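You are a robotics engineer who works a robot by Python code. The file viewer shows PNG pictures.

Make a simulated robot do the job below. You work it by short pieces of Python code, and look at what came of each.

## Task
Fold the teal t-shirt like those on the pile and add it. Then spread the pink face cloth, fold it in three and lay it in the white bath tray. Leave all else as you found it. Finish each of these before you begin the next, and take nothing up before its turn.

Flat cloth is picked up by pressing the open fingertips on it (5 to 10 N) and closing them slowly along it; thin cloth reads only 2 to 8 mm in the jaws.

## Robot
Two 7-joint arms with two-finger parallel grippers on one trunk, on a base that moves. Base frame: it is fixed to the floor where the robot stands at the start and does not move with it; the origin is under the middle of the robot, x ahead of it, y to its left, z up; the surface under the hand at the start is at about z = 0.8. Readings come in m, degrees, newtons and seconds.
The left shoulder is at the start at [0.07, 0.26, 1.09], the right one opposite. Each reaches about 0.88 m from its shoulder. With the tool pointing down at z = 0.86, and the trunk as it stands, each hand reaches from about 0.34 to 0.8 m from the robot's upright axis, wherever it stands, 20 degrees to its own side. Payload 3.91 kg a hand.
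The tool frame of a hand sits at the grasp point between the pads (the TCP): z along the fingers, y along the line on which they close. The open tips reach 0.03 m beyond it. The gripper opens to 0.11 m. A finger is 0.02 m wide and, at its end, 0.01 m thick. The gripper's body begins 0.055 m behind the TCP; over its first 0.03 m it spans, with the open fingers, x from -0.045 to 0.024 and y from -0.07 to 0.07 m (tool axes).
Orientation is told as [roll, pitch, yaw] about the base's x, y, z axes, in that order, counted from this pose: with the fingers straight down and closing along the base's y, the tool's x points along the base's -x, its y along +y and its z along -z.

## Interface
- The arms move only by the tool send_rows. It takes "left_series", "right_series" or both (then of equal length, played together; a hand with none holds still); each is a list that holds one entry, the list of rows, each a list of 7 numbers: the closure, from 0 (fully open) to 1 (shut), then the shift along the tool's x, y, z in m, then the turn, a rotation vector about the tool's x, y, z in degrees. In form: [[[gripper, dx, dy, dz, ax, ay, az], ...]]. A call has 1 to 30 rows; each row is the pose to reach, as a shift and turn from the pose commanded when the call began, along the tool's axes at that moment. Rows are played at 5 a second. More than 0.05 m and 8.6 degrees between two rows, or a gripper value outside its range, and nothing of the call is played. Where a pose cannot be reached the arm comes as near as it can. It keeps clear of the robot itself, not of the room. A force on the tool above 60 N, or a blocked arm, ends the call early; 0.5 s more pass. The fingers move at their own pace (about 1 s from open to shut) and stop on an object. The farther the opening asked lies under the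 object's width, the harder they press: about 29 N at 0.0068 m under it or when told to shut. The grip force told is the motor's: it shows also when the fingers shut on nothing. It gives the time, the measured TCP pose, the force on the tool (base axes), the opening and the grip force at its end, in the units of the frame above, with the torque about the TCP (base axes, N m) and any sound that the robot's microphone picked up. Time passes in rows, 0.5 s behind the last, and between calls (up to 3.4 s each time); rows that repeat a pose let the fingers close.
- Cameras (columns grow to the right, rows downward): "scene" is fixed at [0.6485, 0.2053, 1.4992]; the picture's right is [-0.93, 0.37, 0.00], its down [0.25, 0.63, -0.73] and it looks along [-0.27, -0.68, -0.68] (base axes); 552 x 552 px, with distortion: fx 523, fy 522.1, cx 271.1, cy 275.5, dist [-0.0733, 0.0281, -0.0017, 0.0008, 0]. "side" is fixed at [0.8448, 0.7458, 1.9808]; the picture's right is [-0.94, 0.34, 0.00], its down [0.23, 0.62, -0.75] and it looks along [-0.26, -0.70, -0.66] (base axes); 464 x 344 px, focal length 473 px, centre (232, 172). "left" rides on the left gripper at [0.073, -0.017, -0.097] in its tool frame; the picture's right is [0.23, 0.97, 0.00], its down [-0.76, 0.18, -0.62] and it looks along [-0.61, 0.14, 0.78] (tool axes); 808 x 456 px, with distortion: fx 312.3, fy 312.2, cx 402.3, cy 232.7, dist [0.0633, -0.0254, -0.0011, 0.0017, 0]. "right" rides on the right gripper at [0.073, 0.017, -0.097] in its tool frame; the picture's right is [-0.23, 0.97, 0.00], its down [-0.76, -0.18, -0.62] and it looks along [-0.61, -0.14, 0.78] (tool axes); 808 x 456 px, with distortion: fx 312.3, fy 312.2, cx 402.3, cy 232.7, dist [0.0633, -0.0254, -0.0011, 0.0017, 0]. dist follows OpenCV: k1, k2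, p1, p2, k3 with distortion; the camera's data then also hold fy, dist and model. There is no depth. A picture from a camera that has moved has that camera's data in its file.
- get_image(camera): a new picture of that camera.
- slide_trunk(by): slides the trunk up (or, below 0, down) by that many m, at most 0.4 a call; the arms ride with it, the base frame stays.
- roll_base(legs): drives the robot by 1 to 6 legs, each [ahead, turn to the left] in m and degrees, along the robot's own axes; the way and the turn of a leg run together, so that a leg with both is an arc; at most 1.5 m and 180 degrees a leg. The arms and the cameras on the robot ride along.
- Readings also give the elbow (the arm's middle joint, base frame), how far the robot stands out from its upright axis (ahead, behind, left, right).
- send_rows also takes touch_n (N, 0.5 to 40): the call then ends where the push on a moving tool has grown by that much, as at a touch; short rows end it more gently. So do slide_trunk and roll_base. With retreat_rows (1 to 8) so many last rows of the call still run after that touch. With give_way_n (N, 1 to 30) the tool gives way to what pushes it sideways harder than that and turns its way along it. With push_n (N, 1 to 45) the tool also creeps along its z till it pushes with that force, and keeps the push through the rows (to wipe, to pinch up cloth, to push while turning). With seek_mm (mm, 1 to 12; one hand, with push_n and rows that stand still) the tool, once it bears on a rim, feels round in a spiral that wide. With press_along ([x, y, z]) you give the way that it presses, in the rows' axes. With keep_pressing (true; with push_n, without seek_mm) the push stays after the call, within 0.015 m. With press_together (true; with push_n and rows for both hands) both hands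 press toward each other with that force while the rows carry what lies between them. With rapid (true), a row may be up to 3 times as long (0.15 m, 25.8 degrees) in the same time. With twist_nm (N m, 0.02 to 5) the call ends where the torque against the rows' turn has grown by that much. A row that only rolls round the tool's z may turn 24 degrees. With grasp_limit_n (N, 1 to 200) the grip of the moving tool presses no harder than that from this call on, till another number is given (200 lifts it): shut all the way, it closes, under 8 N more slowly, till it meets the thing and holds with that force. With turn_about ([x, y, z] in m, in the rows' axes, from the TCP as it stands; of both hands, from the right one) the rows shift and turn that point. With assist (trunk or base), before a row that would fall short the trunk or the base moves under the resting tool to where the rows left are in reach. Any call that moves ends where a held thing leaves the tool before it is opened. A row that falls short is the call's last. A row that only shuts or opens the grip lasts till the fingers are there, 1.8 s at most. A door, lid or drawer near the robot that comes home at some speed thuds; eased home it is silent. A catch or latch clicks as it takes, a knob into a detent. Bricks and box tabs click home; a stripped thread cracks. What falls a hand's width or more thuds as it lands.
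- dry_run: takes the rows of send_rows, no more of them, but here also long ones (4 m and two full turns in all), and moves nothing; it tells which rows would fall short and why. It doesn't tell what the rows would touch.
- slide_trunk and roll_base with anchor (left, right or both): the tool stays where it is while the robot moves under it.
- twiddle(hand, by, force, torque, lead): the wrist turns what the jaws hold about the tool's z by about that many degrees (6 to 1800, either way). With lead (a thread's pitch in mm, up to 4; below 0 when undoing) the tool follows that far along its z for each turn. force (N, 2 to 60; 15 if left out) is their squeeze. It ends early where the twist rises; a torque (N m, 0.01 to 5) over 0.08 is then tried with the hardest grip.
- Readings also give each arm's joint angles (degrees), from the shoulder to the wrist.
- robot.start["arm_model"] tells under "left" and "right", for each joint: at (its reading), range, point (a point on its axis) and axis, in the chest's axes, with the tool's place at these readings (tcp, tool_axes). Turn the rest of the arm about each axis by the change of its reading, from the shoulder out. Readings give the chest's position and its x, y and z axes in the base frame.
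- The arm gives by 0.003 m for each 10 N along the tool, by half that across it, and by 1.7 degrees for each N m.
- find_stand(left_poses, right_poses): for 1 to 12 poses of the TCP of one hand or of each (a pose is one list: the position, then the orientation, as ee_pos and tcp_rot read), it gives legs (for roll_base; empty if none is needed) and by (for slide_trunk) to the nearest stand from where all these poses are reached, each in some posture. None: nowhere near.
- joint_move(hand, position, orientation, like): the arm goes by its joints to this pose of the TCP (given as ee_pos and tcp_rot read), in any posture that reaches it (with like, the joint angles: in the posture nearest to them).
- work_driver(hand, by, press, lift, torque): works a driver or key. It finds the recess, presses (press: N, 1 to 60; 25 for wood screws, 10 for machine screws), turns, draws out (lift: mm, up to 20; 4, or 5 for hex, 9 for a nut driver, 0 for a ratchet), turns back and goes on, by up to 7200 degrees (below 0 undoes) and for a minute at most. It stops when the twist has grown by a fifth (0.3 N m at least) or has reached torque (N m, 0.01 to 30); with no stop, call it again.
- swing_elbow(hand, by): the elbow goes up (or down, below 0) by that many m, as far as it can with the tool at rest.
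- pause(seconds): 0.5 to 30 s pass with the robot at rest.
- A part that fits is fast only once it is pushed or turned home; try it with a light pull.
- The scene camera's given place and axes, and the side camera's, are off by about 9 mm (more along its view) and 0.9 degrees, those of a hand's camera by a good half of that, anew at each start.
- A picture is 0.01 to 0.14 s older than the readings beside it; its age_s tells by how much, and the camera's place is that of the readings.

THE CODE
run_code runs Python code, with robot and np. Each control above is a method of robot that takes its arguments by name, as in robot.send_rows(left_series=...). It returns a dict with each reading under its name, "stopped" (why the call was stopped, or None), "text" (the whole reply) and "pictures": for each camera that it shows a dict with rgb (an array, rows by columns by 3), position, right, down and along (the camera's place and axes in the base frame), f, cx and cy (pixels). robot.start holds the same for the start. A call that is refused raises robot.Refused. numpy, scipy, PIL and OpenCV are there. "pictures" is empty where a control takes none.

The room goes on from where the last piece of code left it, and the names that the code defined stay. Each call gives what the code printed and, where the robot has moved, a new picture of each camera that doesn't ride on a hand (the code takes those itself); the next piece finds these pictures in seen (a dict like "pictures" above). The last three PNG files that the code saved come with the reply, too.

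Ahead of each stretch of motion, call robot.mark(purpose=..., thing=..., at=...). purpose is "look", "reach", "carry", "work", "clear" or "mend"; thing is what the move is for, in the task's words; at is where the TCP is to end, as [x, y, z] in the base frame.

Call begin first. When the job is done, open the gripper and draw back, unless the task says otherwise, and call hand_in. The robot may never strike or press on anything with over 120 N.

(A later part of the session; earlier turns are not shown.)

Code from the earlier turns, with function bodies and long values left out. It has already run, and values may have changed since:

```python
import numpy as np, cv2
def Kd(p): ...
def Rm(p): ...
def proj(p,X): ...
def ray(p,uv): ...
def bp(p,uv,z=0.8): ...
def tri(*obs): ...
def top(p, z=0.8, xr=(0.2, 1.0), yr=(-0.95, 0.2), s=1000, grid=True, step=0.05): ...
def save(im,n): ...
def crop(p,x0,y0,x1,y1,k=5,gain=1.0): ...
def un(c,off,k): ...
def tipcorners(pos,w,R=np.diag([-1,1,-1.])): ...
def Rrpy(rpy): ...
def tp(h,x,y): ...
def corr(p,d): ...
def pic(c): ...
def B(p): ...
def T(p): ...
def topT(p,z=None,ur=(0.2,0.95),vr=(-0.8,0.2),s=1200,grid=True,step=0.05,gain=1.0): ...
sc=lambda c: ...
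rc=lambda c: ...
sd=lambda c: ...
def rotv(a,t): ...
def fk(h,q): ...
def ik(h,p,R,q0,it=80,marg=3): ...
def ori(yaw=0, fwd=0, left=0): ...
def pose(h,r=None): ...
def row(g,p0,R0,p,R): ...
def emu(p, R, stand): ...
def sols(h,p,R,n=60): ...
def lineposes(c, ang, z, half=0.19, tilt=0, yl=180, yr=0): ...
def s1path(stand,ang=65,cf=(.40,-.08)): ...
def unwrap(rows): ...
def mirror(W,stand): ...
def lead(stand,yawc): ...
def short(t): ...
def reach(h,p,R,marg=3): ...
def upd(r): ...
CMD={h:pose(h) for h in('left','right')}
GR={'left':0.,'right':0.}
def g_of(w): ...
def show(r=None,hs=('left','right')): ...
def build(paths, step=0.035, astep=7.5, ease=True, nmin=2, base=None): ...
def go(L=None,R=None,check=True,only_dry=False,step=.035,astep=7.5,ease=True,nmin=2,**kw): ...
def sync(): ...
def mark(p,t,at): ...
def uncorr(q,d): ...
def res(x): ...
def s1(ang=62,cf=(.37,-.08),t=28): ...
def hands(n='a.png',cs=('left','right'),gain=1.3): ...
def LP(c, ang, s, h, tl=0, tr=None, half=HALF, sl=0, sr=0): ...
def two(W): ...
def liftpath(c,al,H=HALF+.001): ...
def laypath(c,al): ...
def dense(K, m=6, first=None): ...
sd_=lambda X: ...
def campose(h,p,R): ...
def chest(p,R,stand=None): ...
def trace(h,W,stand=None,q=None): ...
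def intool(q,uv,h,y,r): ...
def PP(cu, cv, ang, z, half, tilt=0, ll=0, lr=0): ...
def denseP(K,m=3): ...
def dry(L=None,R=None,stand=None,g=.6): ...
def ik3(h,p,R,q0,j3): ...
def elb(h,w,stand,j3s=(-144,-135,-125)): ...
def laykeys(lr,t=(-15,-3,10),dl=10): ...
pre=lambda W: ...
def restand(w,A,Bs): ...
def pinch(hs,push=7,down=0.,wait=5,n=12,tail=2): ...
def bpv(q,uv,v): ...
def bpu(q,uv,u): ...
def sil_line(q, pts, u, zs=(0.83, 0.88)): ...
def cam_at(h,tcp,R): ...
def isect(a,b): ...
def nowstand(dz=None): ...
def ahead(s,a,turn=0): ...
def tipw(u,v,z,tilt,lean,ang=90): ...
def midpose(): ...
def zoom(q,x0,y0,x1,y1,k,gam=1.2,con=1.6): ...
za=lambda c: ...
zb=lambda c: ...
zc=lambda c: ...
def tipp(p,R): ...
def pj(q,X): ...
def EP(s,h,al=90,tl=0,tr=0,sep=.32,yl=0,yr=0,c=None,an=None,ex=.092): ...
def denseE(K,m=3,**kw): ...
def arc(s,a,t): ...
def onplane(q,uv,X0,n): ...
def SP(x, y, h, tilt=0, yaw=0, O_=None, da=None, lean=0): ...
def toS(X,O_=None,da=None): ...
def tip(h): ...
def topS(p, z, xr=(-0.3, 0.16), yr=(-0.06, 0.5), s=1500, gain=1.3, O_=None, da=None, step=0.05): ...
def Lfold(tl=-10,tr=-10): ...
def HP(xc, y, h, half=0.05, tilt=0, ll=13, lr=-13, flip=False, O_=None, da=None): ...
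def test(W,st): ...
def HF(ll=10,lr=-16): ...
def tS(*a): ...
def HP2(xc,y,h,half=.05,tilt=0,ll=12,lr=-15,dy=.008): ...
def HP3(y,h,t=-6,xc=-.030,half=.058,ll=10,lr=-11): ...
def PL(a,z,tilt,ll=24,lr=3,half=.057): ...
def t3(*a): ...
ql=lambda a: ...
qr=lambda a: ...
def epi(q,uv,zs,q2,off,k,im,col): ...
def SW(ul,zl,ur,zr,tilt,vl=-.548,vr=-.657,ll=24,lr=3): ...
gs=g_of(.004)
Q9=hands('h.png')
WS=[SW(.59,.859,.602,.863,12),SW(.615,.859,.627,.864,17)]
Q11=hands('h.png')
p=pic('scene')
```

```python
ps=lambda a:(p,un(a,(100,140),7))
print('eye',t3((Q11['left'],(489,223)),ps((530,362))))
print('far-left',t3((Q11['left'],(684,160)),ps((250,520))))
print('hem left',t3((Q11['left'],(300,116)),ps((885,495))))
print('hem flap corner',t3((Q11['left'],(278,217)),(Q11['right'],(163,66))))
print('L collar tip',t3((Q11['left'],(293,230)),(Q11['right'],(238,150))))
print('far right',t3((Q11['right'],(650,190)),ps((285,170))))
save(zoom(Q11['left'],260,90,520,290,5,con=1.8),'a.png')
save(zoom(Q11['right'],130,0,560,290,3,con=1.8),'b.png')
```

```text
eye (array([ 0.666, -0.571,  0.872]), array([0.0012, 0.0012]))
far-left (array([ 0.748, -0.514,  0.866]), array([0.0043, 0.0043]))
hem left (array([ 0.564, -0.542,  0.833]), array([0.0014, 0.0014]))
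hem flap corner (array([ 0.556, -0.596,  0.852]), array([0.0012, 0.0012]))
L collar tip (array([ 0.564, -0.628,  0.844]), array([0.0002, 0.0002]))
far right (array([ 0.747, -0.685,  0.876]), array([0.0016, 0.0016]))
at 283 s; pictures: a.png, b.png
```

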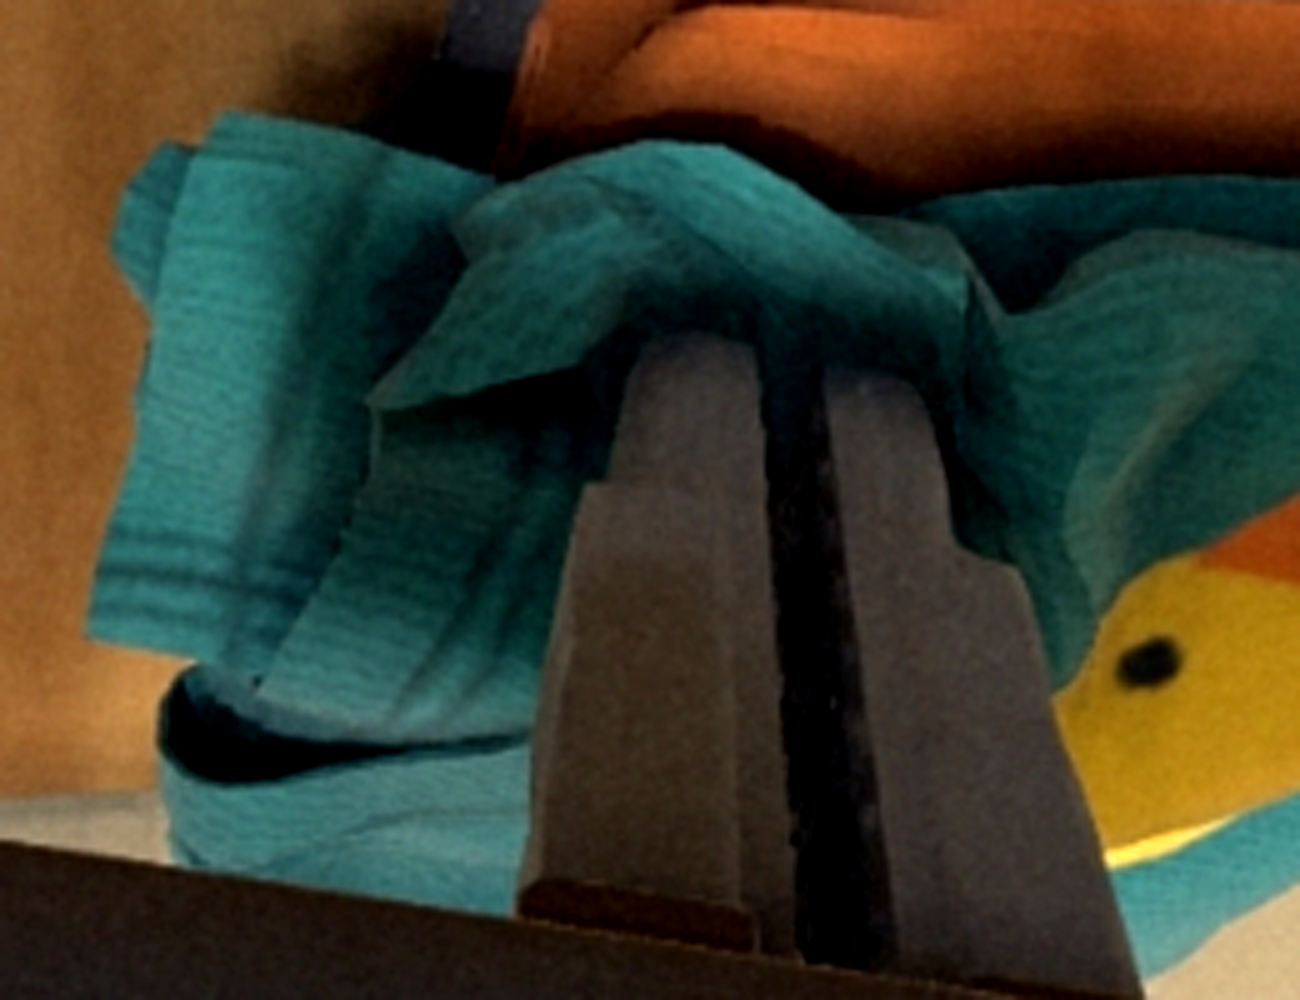

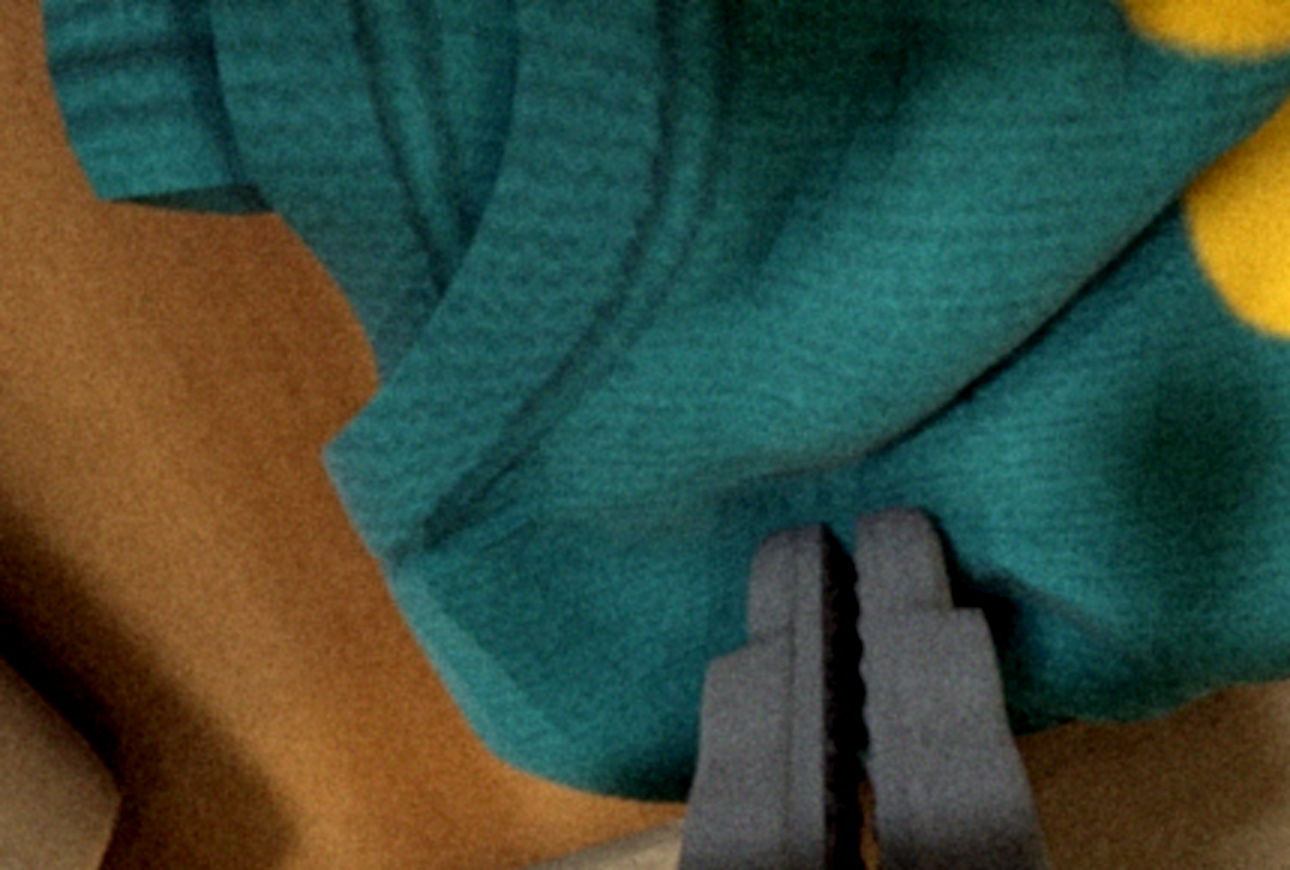

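```python
WS=[SW(.617,.86,.657,.867,21)]
r=go(**two(WS),step=.007,astep=4)
mark('clear','teal t-shirt',SW(.61,.95,.63,.95,16)[0][0])
WS=[SW(.614,.885,.655,.89,21),SW(.60,.96,.625,.96,14)]
r=go(**two(WS),step=.018,astep=4)
show()
Q12=hands('h.png')
p=pic('scene');save(zoom(p,100,140,250,240,7,gam=1.3,con=2.0),'a.png')
save(np.hstack([topT(Q12['left'],.865,(.52,.84),(-.73,-.47),2400),topT(p,.865,(.52,.84),(-.73,-.47),2400)]),'c.png')
```

```text
t 287.2 stopped: None base [0.0413, -0.1379, -42.5] chest z 1.2945
  left TCP [ 0.5917 -0.5372  0.9865] tip [ 0.5995 -0.5487  0.9599] z [ 0.26 -0.38 -0.89] x [ 0.    0.92 -0.4 ] F [ 0.3 -0.6  0.1] w 0.0042 gf 0.1 q [59, -18, -35, 48, -54, -69, 35] elb [ 0.47 -0.19  1.13]
  right TCP [ 0.6176 -0.6566  0.989 ] tip [ 0.625  -0.6575  0.9599] z [ 0.25 -0.03 -0.97] x [-0.09  0.99 -0.05] F [-0.7 -0.1 -1.5] w 0.0034 gf 0.1 q [99, 11, -137, 54, -42, 25, -157] elb [ 0.32 -0.6   1.33]
at 287 s; pictures: scene, side, h.png, a.png, c.png
```

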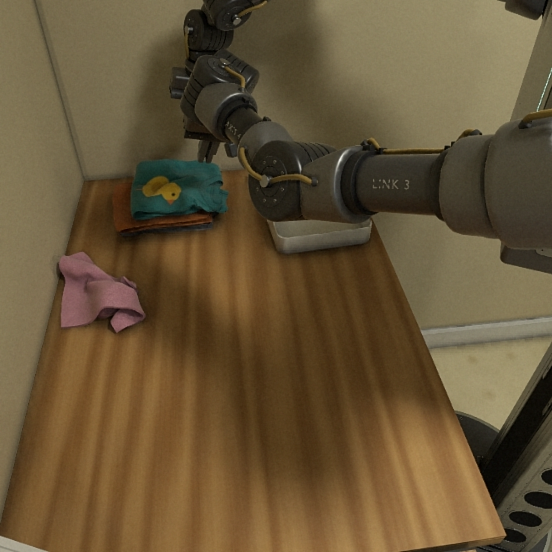

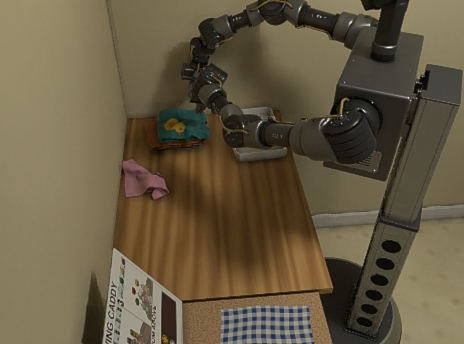

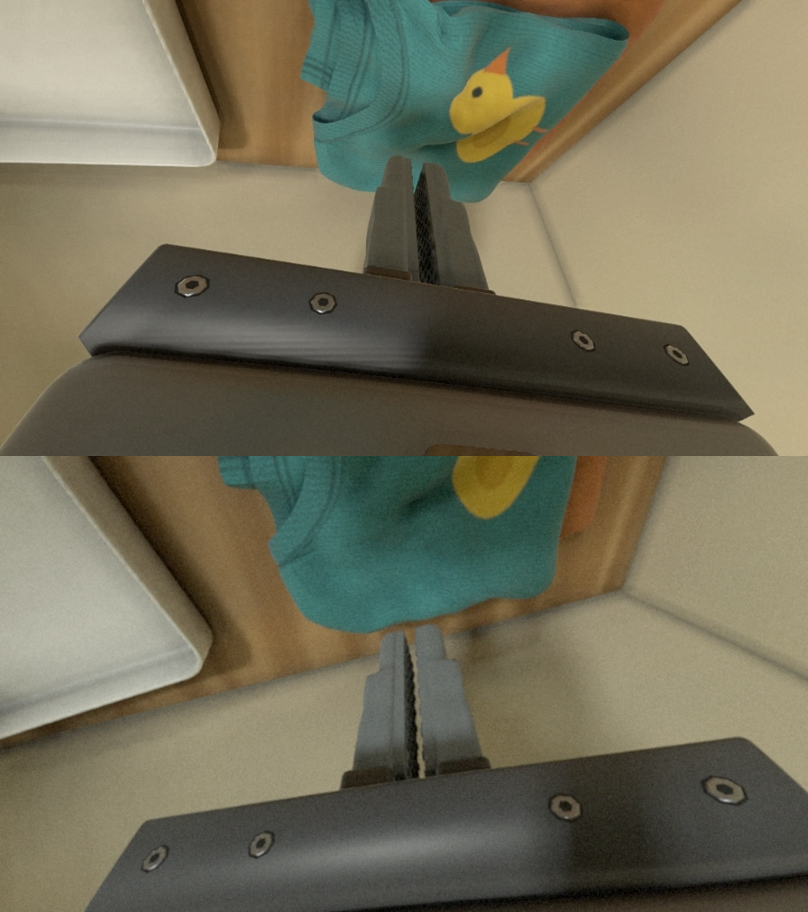

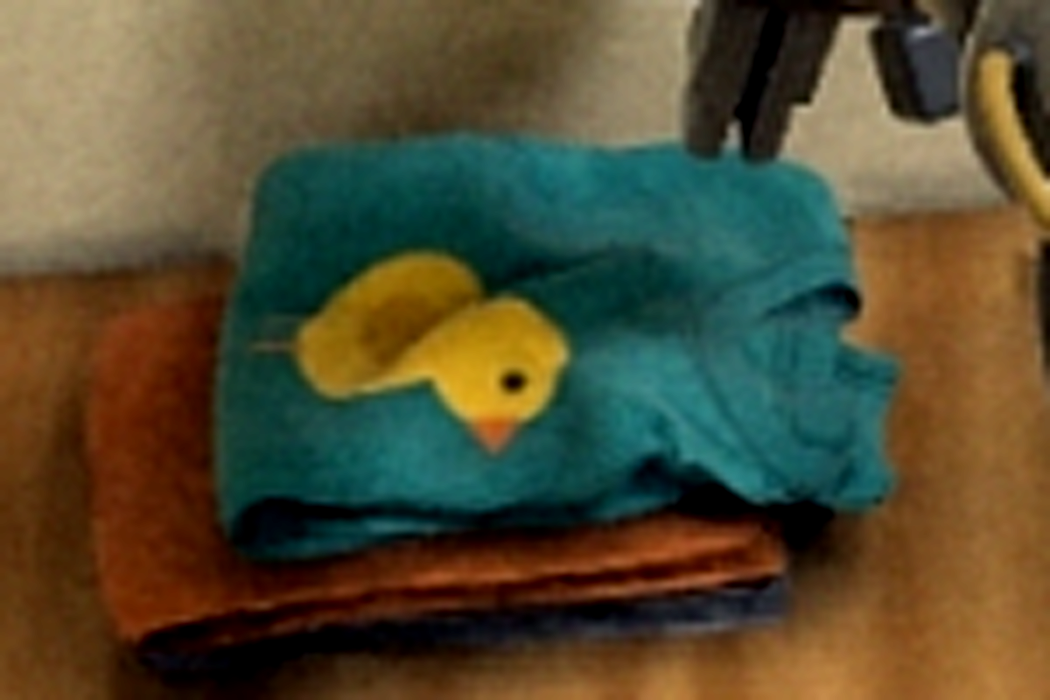

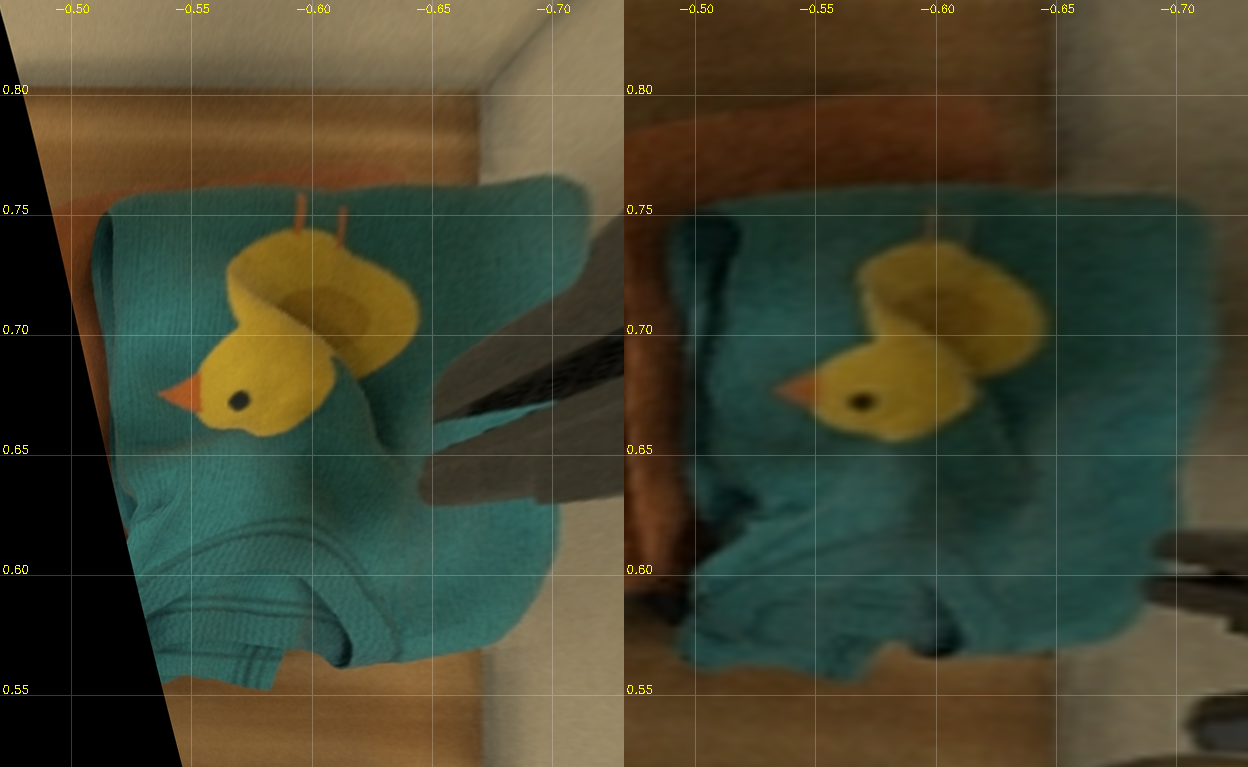

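```python
ps=lambda a:(p,un(a,(100,140),7))
print('far-left',t3((Q12['left'],(627,36)),ps((235,530))),'far-right',t3((Q12['right'],(553,128)),ps((265,175))),t3((Q12['right'],(553,128)),(Q12['left'],(490,197))))
print('leg',t3((Q12['left'],(533,129)),ps((275,348))),'orange far right',T(bp(Q12['right'],(596,72),.835)).round(3))
S0=nowstand()
def FP(u,z,tilt=0,ll=22,lr=1,v=-.607,half=.056,ang=92): return PP(u,v,ang,z,half,tilt,ll,lr)
for d,t in((.12,0),(.14,0),(.16,0),(.14,-5),(.16,-5)):
  for dz in(.205,.1,0):
    st=arc(S0,d,t)[:3]+(dz,)
    W=[FP(.74,.93),FP(.74,.843),FP(.725,.843),FP(.765,.87),FP(.785,.86,8),FP(.78,.93,8)]
    print(d,t,dz,test(W,st).replace('\n',' ')[:230],[elb('right',w[1],st,(-140,))[0] for w in W])
```

```text
far-left (array([ 0.754, -0.515,  0.859]), array([0.0019, 0.0019])) far-right (array([ 0.756, -0.689,  0.873]), array([0.0016, 0.0016])) (array([ 0.758, -0.689,  0.874]), array([0.0013, 0.0013]))
leg (array([ 0.746, -0.596,  0.865]), array([0.0005, 0.0005])) orange far right [[ 0.816 -0.671  0.835]]
0.12 0 0.205 right hand would fall short: row 1, 2, 3, 4, 5, 6 (row 1: joint 3 at its end ; short by 0.015 m and 4.0 degrees; another posture of the arm reaches the last pose; ) [None, None, None, None, None, None]
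0.12 0 0.1 right hand would fall short: row 1, 2, 4, 5, 6 (row 1: joint 3 at its end ; short by 0.017 m and 3.0 degrees; another posture of the arm reaches the last pose; ) [None, None, None, None, None, None]
0.12 0 0 right hand would fall short: row 1, 2, 4, 5, 6 (row 1: joint 3 at its end ; short by 0.052 m and 5.0 degrees; another posture of the arm reaches the last pose; ) [None, None, None, None, None, None]
0.14 0 0.205 right hand would fall short: row 2, 4, 5, 6 (row 2: joint 3 at its end ; short by 0.069 m and 0.0 degrees; another posture of the arm reaches the last pose; ) [None, None, None, None, None, None]
0.14 0 0.1 right hand would fall short: row 4 (row 4: joint 3 at its end ; short by 0.024 m and 0.0 degrees; another posture of the arm reaches the last pose; ) [None, None, -0.601, None, None, -0.579]
0.14 0 0 right hand would fall short: row 1, 4, 6 (row 1: joint 3, 7 at its end ; short by 0.019 m and 2.0 degrees; another posture of the arm reaches the last pose; ) [None, None, -0.599, None, None, None]
0.16 0 0.205 right hand would fall short: row 4 (row 4: joint 3 at its end ; short by 0.02 m and 0.0 degrees; another posture of the arm reaches the last pose; ) [-0.611, None, -0.607, None, None, -0.612]
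0.16 0 0.1 every row is in reach [-0.613, -0.613, -0.63, None, -0.61, -0.616]
0.16 0 0 every row is in reach [-0.586, -0.611, -0.626, None, -0.607, -0.596]
0.14 -5 0.205 right hand would fall short: row 1, 2, 3, 4, 5, 6 (row 1: joint 3 at its end ; short by 0.033 m and 4.0 degrees; the last pose is in reach with the trunk moved by -0.05 m; ) [None, None, None, None, None, None]
0.14 -5 0.1 right hand would fall short: row 1, 2, 3, 4, 5, 6 (row 1: joint 3 at its end ; short by 0.031 m and 3.0 degrees; another posture of the arm reaches the last pose; ) [None, None, None, None, None, None]
0.14 -5 0 right hand would fall short: row 1, 2, 3, 4, 5, 6 (row 1: joint 3 at its end ; short by 0.058 m and 4.0 degrees; another posture of the arm reaches the last pose; ) [None, None, None, None, None, None]
0.16 -5 0.205 right hand would fall short: row 1, 2, 3, 4, 5, 6 (row 1: joint 3 at its end ; short by 0.005 m and 1.0 degrees; another posture of the arm reaches the last pose; ) [None, None, None, None, None, None]
0.16 -5 0.1 right hand would fall short: row 4, 5 (row 4: joint 3 at its end ; short by 0.03 m and 0.0 degrees; another posture of the arm reaches the last pose; ) [None, None, -0.597, None, None, None]
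0.16 -5 0 right hand would fall short: row 1, 2, 4, 6 (row 1: joint 3, 7 at its end ; short by 0.021 m and 2.0 degrees; another posture of the arm reaches the last pose; ) [None, None, -0.596, None, None, None]
at 287 s; pictures: scene, side
```

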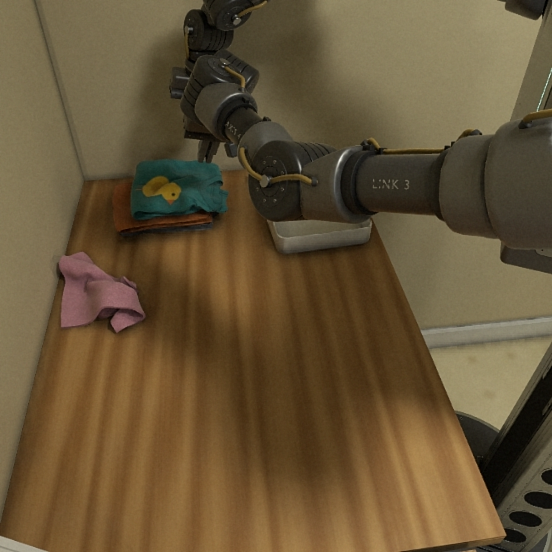

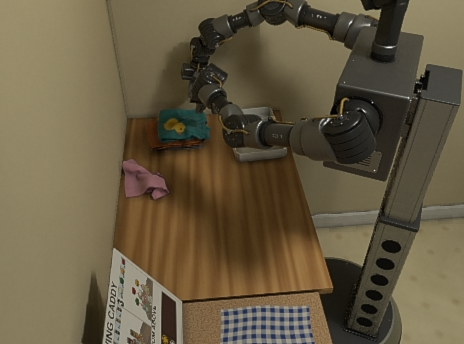

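```python
for d,t in((.16,0),(.16,3),(.165,2),(.15,5)):
    st=arc(S0,d,t)
    W=[FP(.735,.905,3),FP(.738,.843,3),FP(.722,.843,0),FP(.745,.865,7),FP(.765,.865,12),FP(.785,.86,17),FP(.78,.93,12)]
    print(d,t,np.round(st,3),test(W,st).replace('\n',' ')[:230],[elb('right',w[1],st,(-140,))[0] for w in W])
    hd=np.radians(st[2]);print('   column corner u',st[0]-.05*np.cos(hd)-.105*np.sin(hd))
```

```text
0.16 0 [  0.215  -0.196 -27.4     0.204] every row is in reach [-0.631, -0.611, -0.612, -0.634, -0.638, -0.639, -0.635]
   column corner u 0.2185508419509378
0.16 3 [  0.216  -0.192 -24.4     0.204] every row is in reach [-0.646, -0.63, -0.631, -0.648, -0.652, -0.653, -0.648]
   column corner u 0.21432475821297547
0.165 2 [  0.22   -0.196 -25.4     0.204] every row is in reach [-0.647, -0.632, -0.632, -0.649, -0.653, -0.654, -0.649]
   column corner u 0.2202265337429345
0.15 5 [  0.209  -0.185 -22.4     0.204] every row is in reach [-0.643, -0.628, -0.628, -0.646, -0.649, -0.651, -0.646]
   column corner u 0.20236869417811926
at 287 s; pictures: scene, side
```

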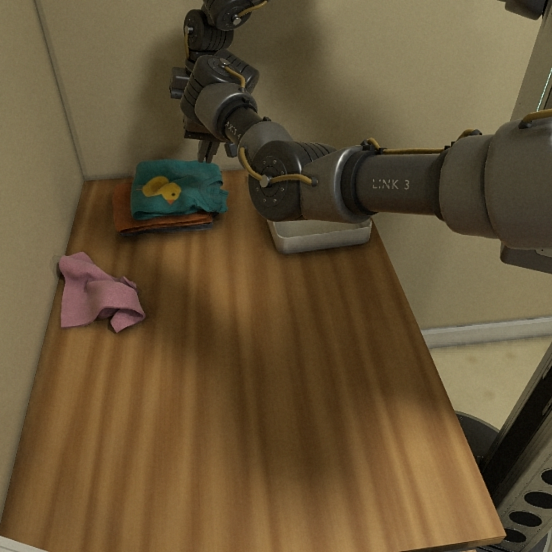

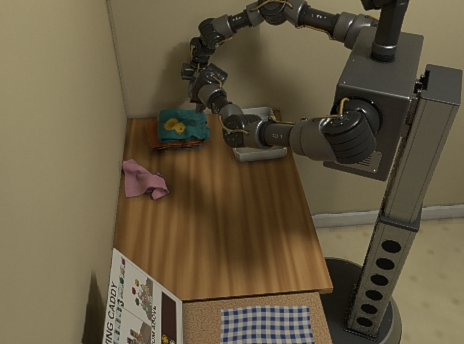

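```python
S1=arc(S0,.16,0)
w=FP(.735,.925,4,v=-.598);wp=[restand(x,S1,S0) for x in w]
mark('mend','teal t-shirt (square it on the pile)',w[0][0])
gq=g_of(.046)
r=go(L=[wp[0]+(gq,)],R=[wp[1]+(gq,)],step=.02,astep=4)
r=upd(robot.roll_base(legs=[[.16,0]]));sync();print(np.round(nowstand(),3))
show()
Q13=hands('h.png')
p=pic('scene');save(zoom(p,100,120,250,240,7,gam=1.3,con=2.0),'a.png')
save(np.hstack([topT(Q13['left'],.86,(.62,.86),(-.73,-.47),2400),topT(Q13['right'],.86,(.62,.86),(-.73,-.47),2400)]),'c.png')
```

```text
[  0.211  -0.193 -27.2     0.205]
t 290.6 stopped: None base [0.1574, -0.2438, -42.3] chest z 1.2946
  left TCP [ 0.7273 -0.529   0.9546] tip [ 0.7297 -0.5403  0.9269] z [ 0.08 -0.38 -0.92] x [-0.01  0.93 -0.38] F [-0.3 -0.6  0.2] w 0.0462 gf 0.0 q [51, -15, -16, 56, -81, -76, 44] elb [ 0.61 -0.23  1.09]
  right TCP [ 0.7319 -0.6515  0.9567] tip [ 0.7341 -0.652   0.9268] z [ 0.07 -0.02 -1.  ] x [-0.03  1.   -0.02] F [-0.8  0.4 -1.3] w 0.0464 gf 0.1 q [97, 5, -136, 58, -50, 26, -148] elb [ 0.49 -0.64  1.32]
at 291 s; pictures: scene, side, h.png, a.png, c.png
```

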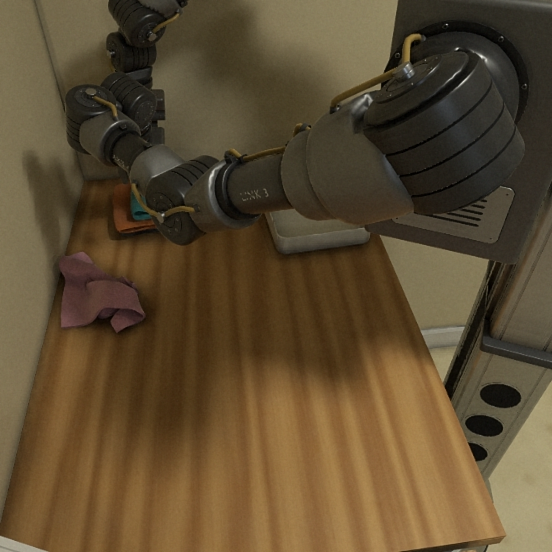

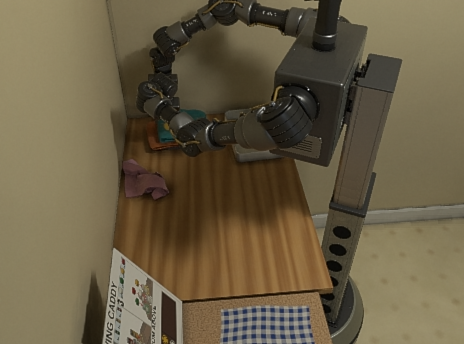

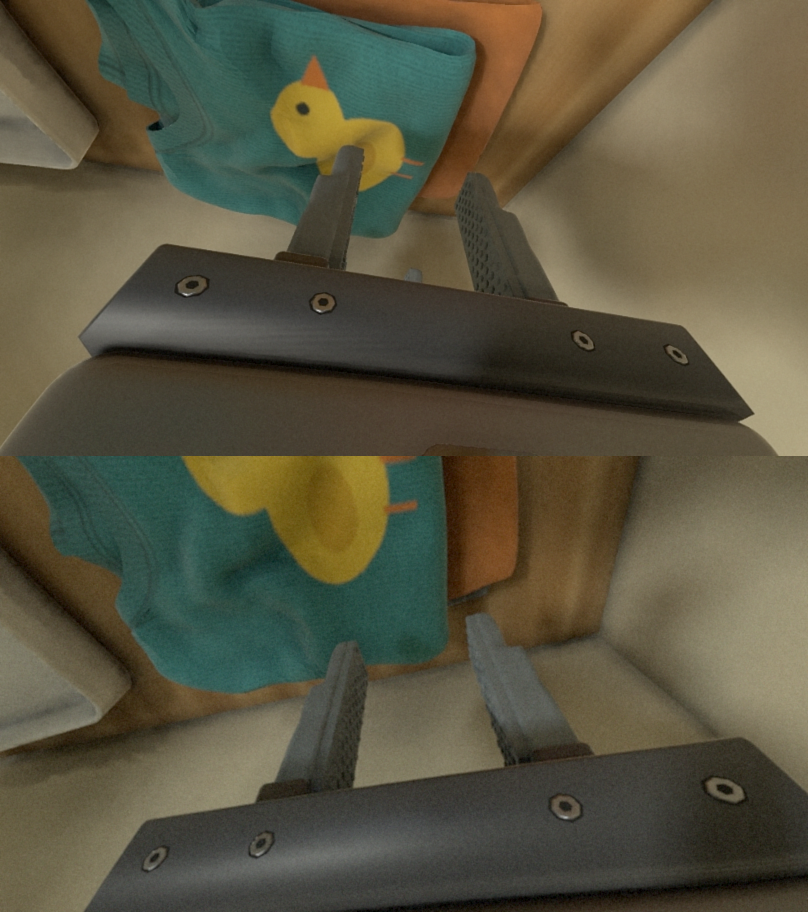

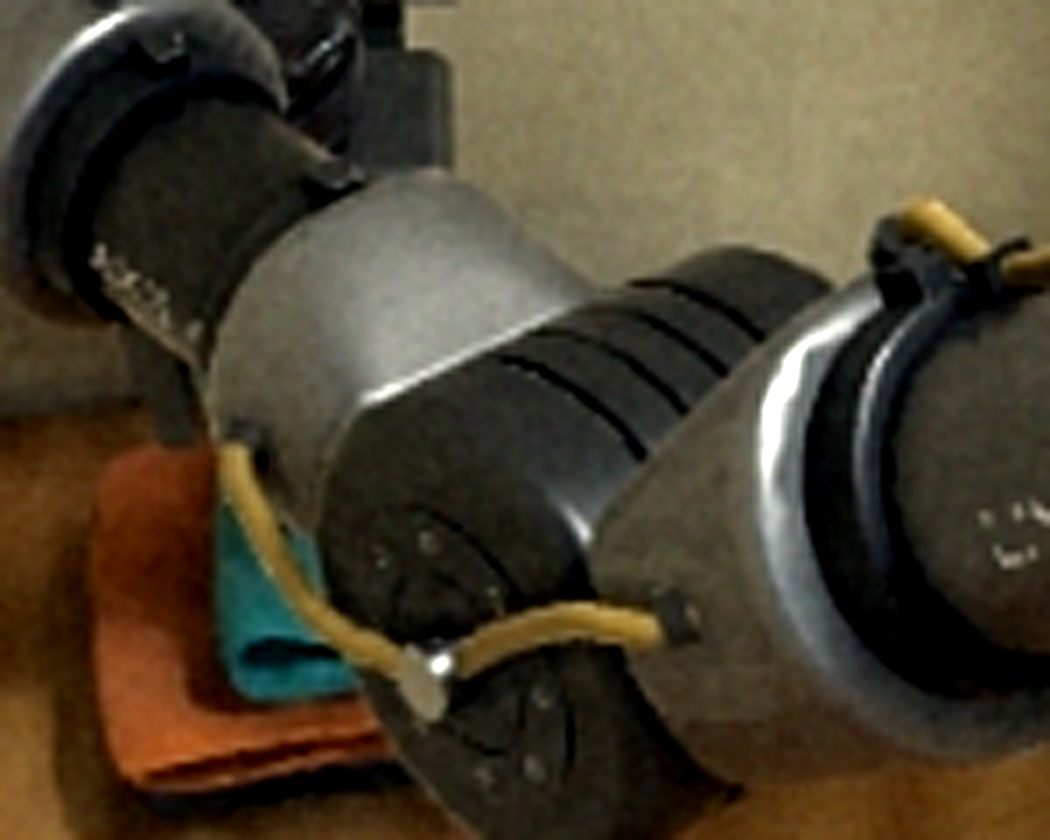

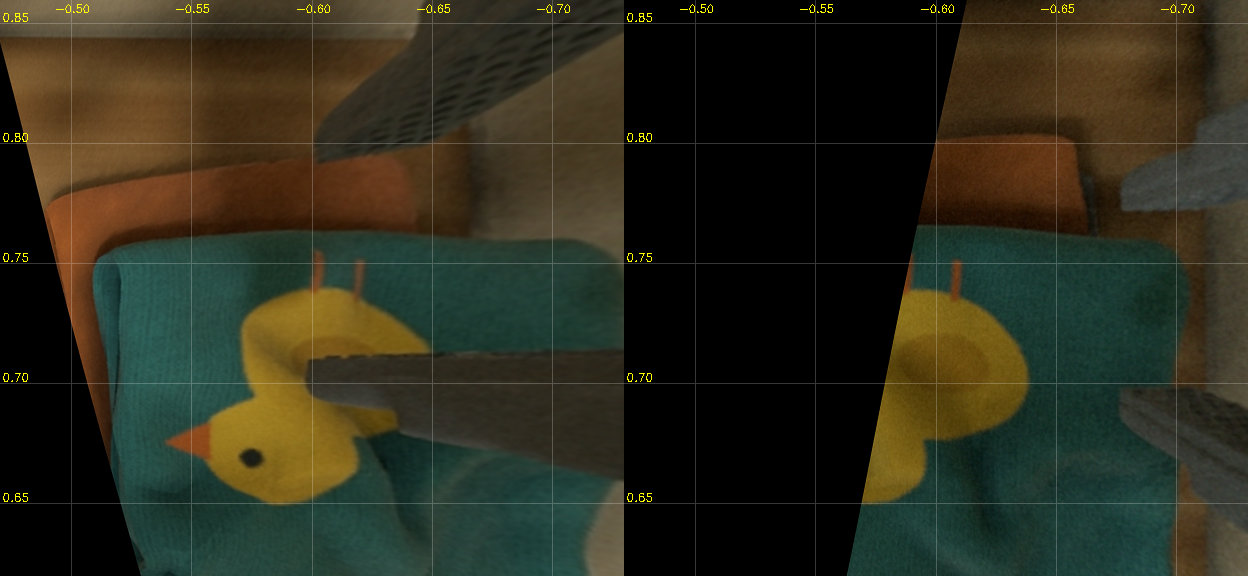

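```python
def FQ(ul,zl,ur,zr,tilt=0,vl=-.546,vr=-.657,ll=22,lr=1): return [PP(ul,vl,91,zl,0,tilt,ll,lr)[0],PP(ur,vr,91,zr,0,tilt,ll,lr)[1]]
WS=[FQ(.744,.89,.745,.888,3),FQ(.744,.850,.745,.847,3)]
r=go(**two(WS),step=.013,astep=4)
show()
Q14=hands('h.png')
save(np.hstack([zoom(Q14['left'],300,20,560,260,2.7,con=1.8),zoom(Q14['right'],300,20,560,260,2.7,con=1.8)]),'a.png')
```

```text
t 292.7 stopped: None base [0.1574, -0.2439, -42.2] chest z 1.2948
  left TCP [ 0.7448 -0.536   0.8816] tip [ 0.7464 -0.5473  0.8539] z [ 0.05 -0.38 -0.92] x [-0.    0.93 -0.38] F [ 2.8 -2.3 10.5] w 0.0458 gf 0.1 q [50, -11, -27, 46, -58, -62, 26] elb [ 0.62 -0.21  1.08]
  right TCP [ 0.7457 -0.657   0.881 ] tip [ 0.7471 -0.6577  0.851 ] z [ 0.05 -0.02 -1.  ] x [-0.02  1.   -0.02] F [ 0.  -0.4 10.4] w 0.046 gf 0.0 q [86, -3, -144, 37, -45, 34, -150] elb [ 0.51 -0.6   1.24]
at 293 s; pictures: scene, side, h.png, a.png
```

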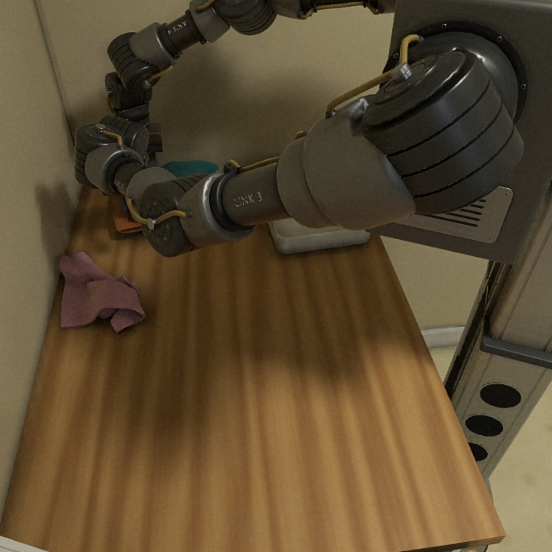

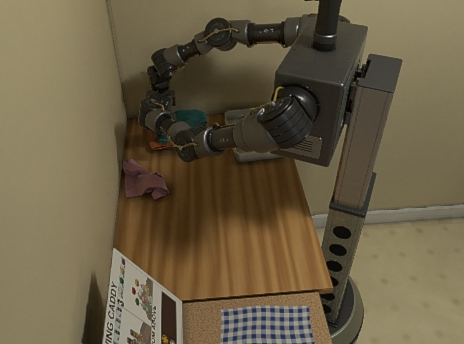

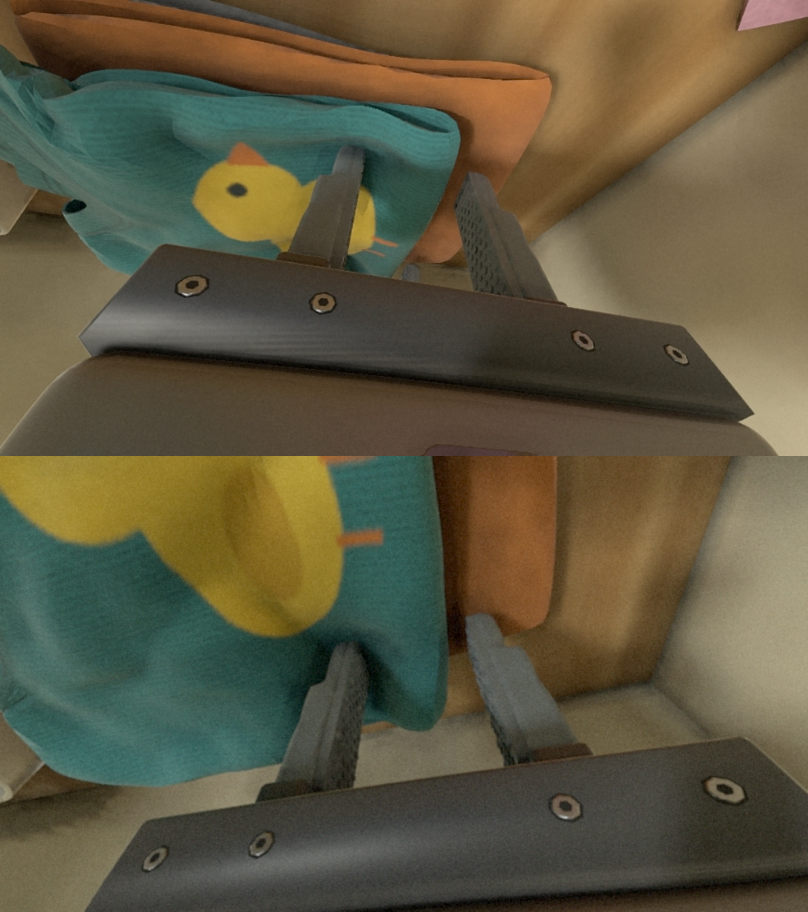

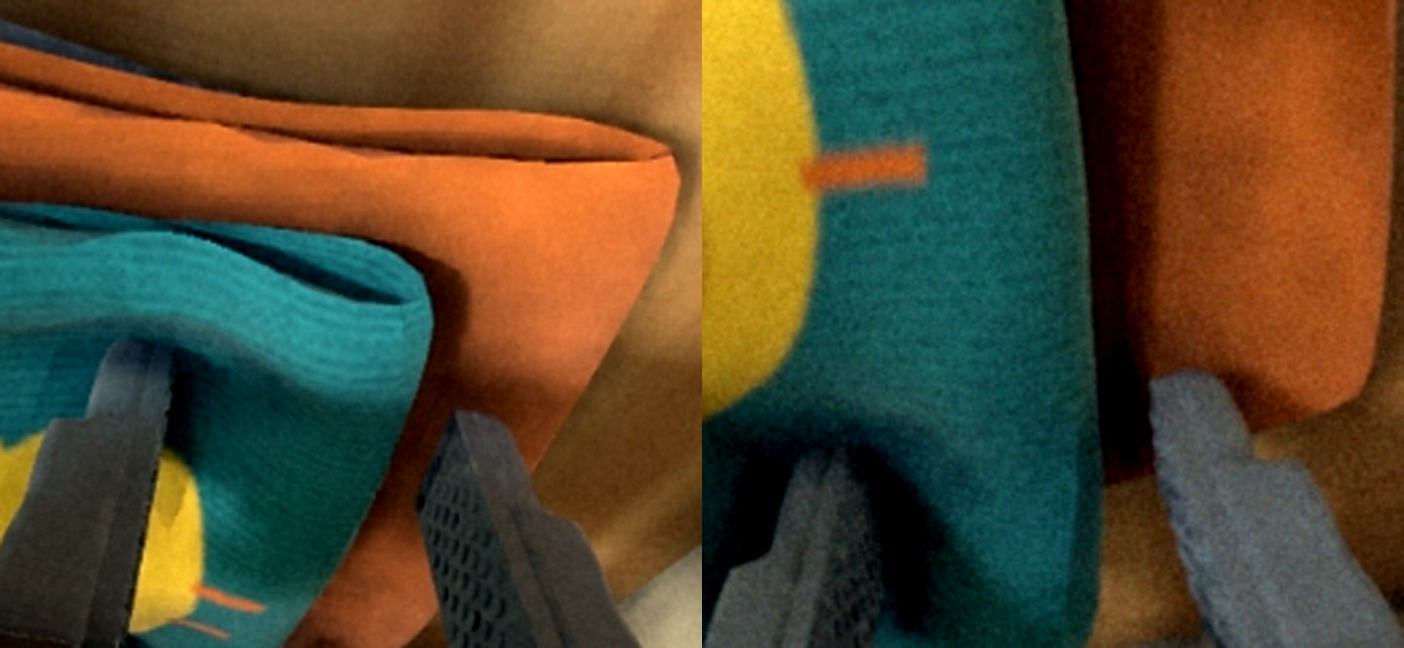

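```python
def closeon(hs,dirs,w0,w1,dz=0,n=10,tail=3):
    kw={};fin={}
    for h in hs:
        P,R=CMD[h];rows=[]
        for i in range(1,n+1):
            f=i/n;Pn=P+np.array(dirs[h])*(w0-w1)/2*f+np.array([0,0,dz*min(1,i/2)])
            rows.append(list(row(g_of(w0+(w1-w0)*f),P,R,Pn,R)))
        rows+=[list(row(1.,P,R,Pn,R))]*tail
        kw[h+'_series']=[[[float(x) for x in r_] for r_ in rows]];fin[h]=(Pn,R)
    r=upd(robot.send_rows(**kw))
    for h in hs: CMD[h]=fin[h];GR[h]=1.
    return r
r=closeon(['left','right'],{'left':(-1,0,0),'right':(-1,0,0)},.046,.015,dz=.003)
show()
Q15=hands('h.png')
save(np.hstack([zoom(Q15['left'],300,20,560,260,2.7,con=1.8),zoom(Q15['right'],300,20,560,260,2.7,con=1.8)]),'a.png')
```

```text
t 300.7 stopped: None base [0.1574, -0.2438, -42.2] chest z 1.2946
  left TCP [ 0.7292 -0.5363  0.8819] tip [ 0.731  -0.5475  0.8541] z [ 0.06 -0.37 -0.93] x [ 0.    0.93 -0.37] F [ 1.7 -1.3  5.7] w 0.0078 gf 7.8 q [48, -11, -28, 51, -60, -64, 29] elb [ 0.61 -0.21  1.07]
  right TCP [ 0.731  -0.657   0.8815] tip [ 0.7326 -0.6574  0.8515] z [ 0.05 -0.01 -1.  ] x [-0.02  1.   -0.02] F [0.8 1.5 4.2] w 0.007 gf 26.3 q [88, 2, -140, 47, -45, 27, -149] elb [ 0.5  -0.62  1.26]
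at 301 s; pictures: scene, side, h.png, a.png
```

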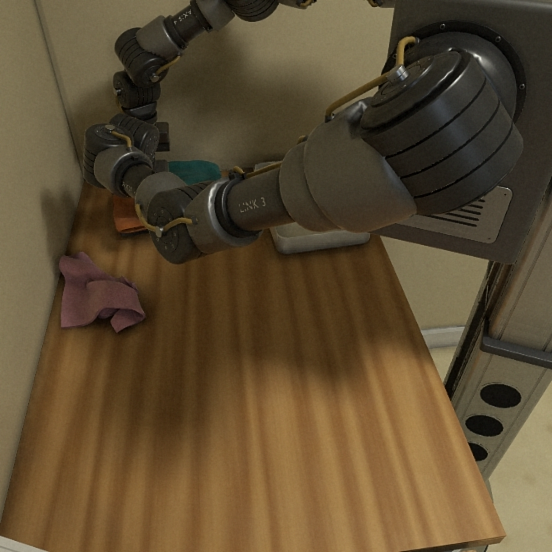

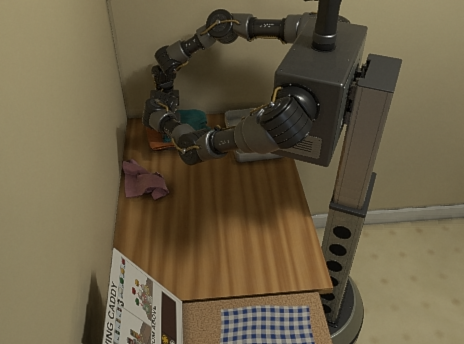

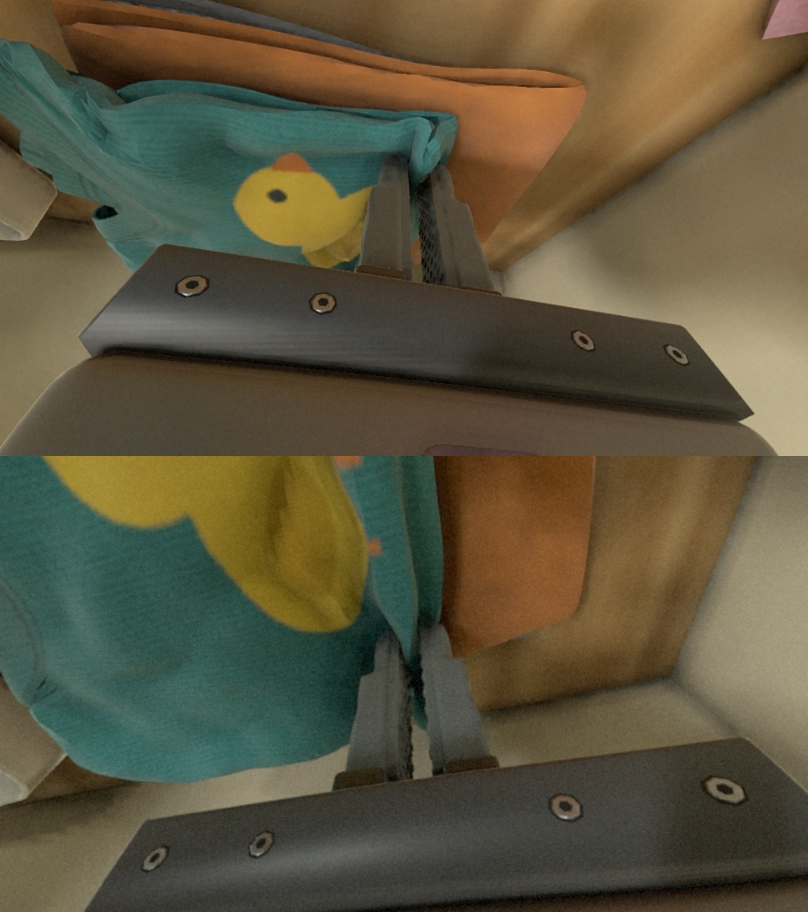

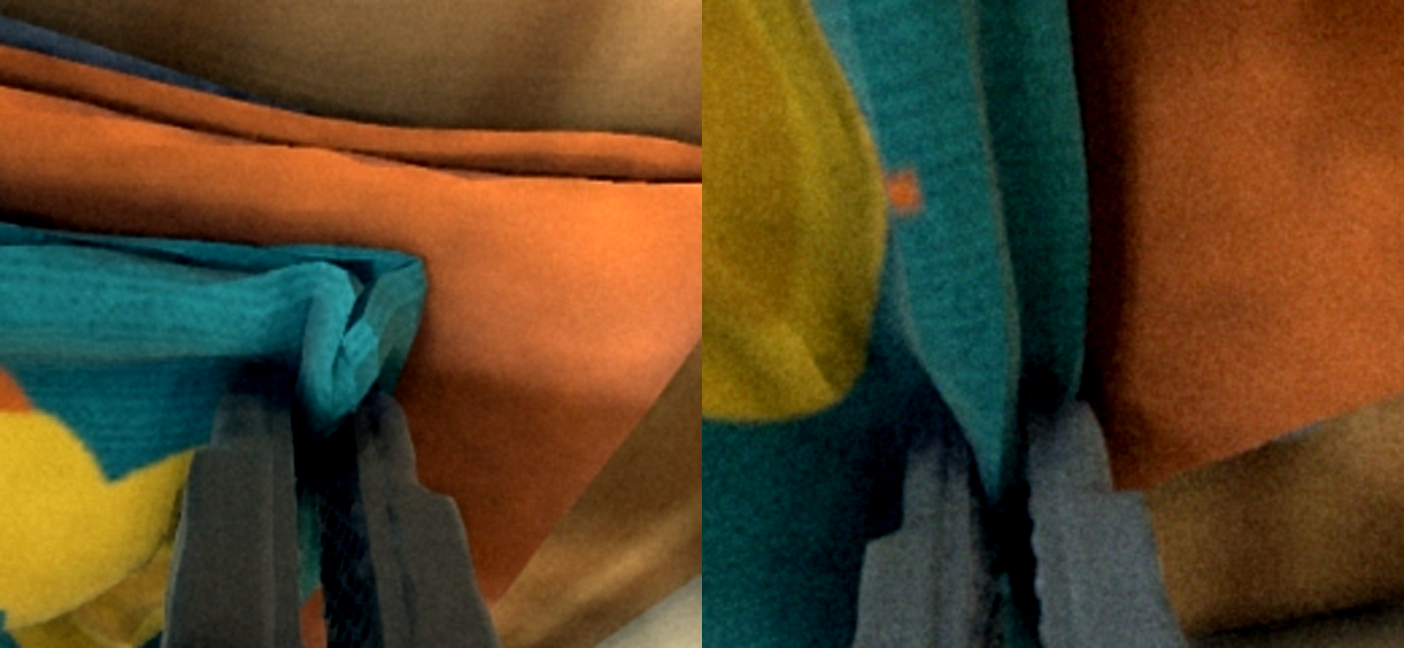

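```python
WS=[FQ(.733,.868,.735,.866,4),FQ(.75,.877,.756,.875,9,-.542,-.655),FQ(.77,.874,.78,.872,15,-.537,-.651)]
r=go(**two(WS),step=.008,astep=3)
show()
Q16=hands('h.png')
save(np.hstack([topT(Q16['left'],.855,(.53,.86),(-.73,-.47),2400),topT(Q16['right'],.855,(.53,.86),(-.73,-.47),2400)]),'c.png')
```

```text
t 303.2 stopped: None base [0.1574, -0.2438, -42.2] chest z 1.2945
  left TCP [ 0.7647 -0.5271  0.8991] tip [ 0.7721 -0.5381  0.8722] z [ 0.25 -0.37 -0.9 ] x [ 0.08  0.93 -0.36] F [ 0.2 -1.7  0. ] w 0.0072 gf 6.2 q [48, -7, -36, 59, -54, -66, 27] elb [ 0.63 -0.18  1.06]
  right TCP [ 0.7745 -0.6509  0.8993] tip [ 0.7821 -0.6511  0.8703] z [ 0.25 -0.01 -0.97] x [-0.02  1.   -0.01] F [-1.   1.3 -1.6] w 0.0068 gf 25.2 q [89, 4, -135, 51, -38, 18, -147] elb [ 0.49 -0.64  1.27]
at 303 s; pictures: scene, side, h.png, c.png
```

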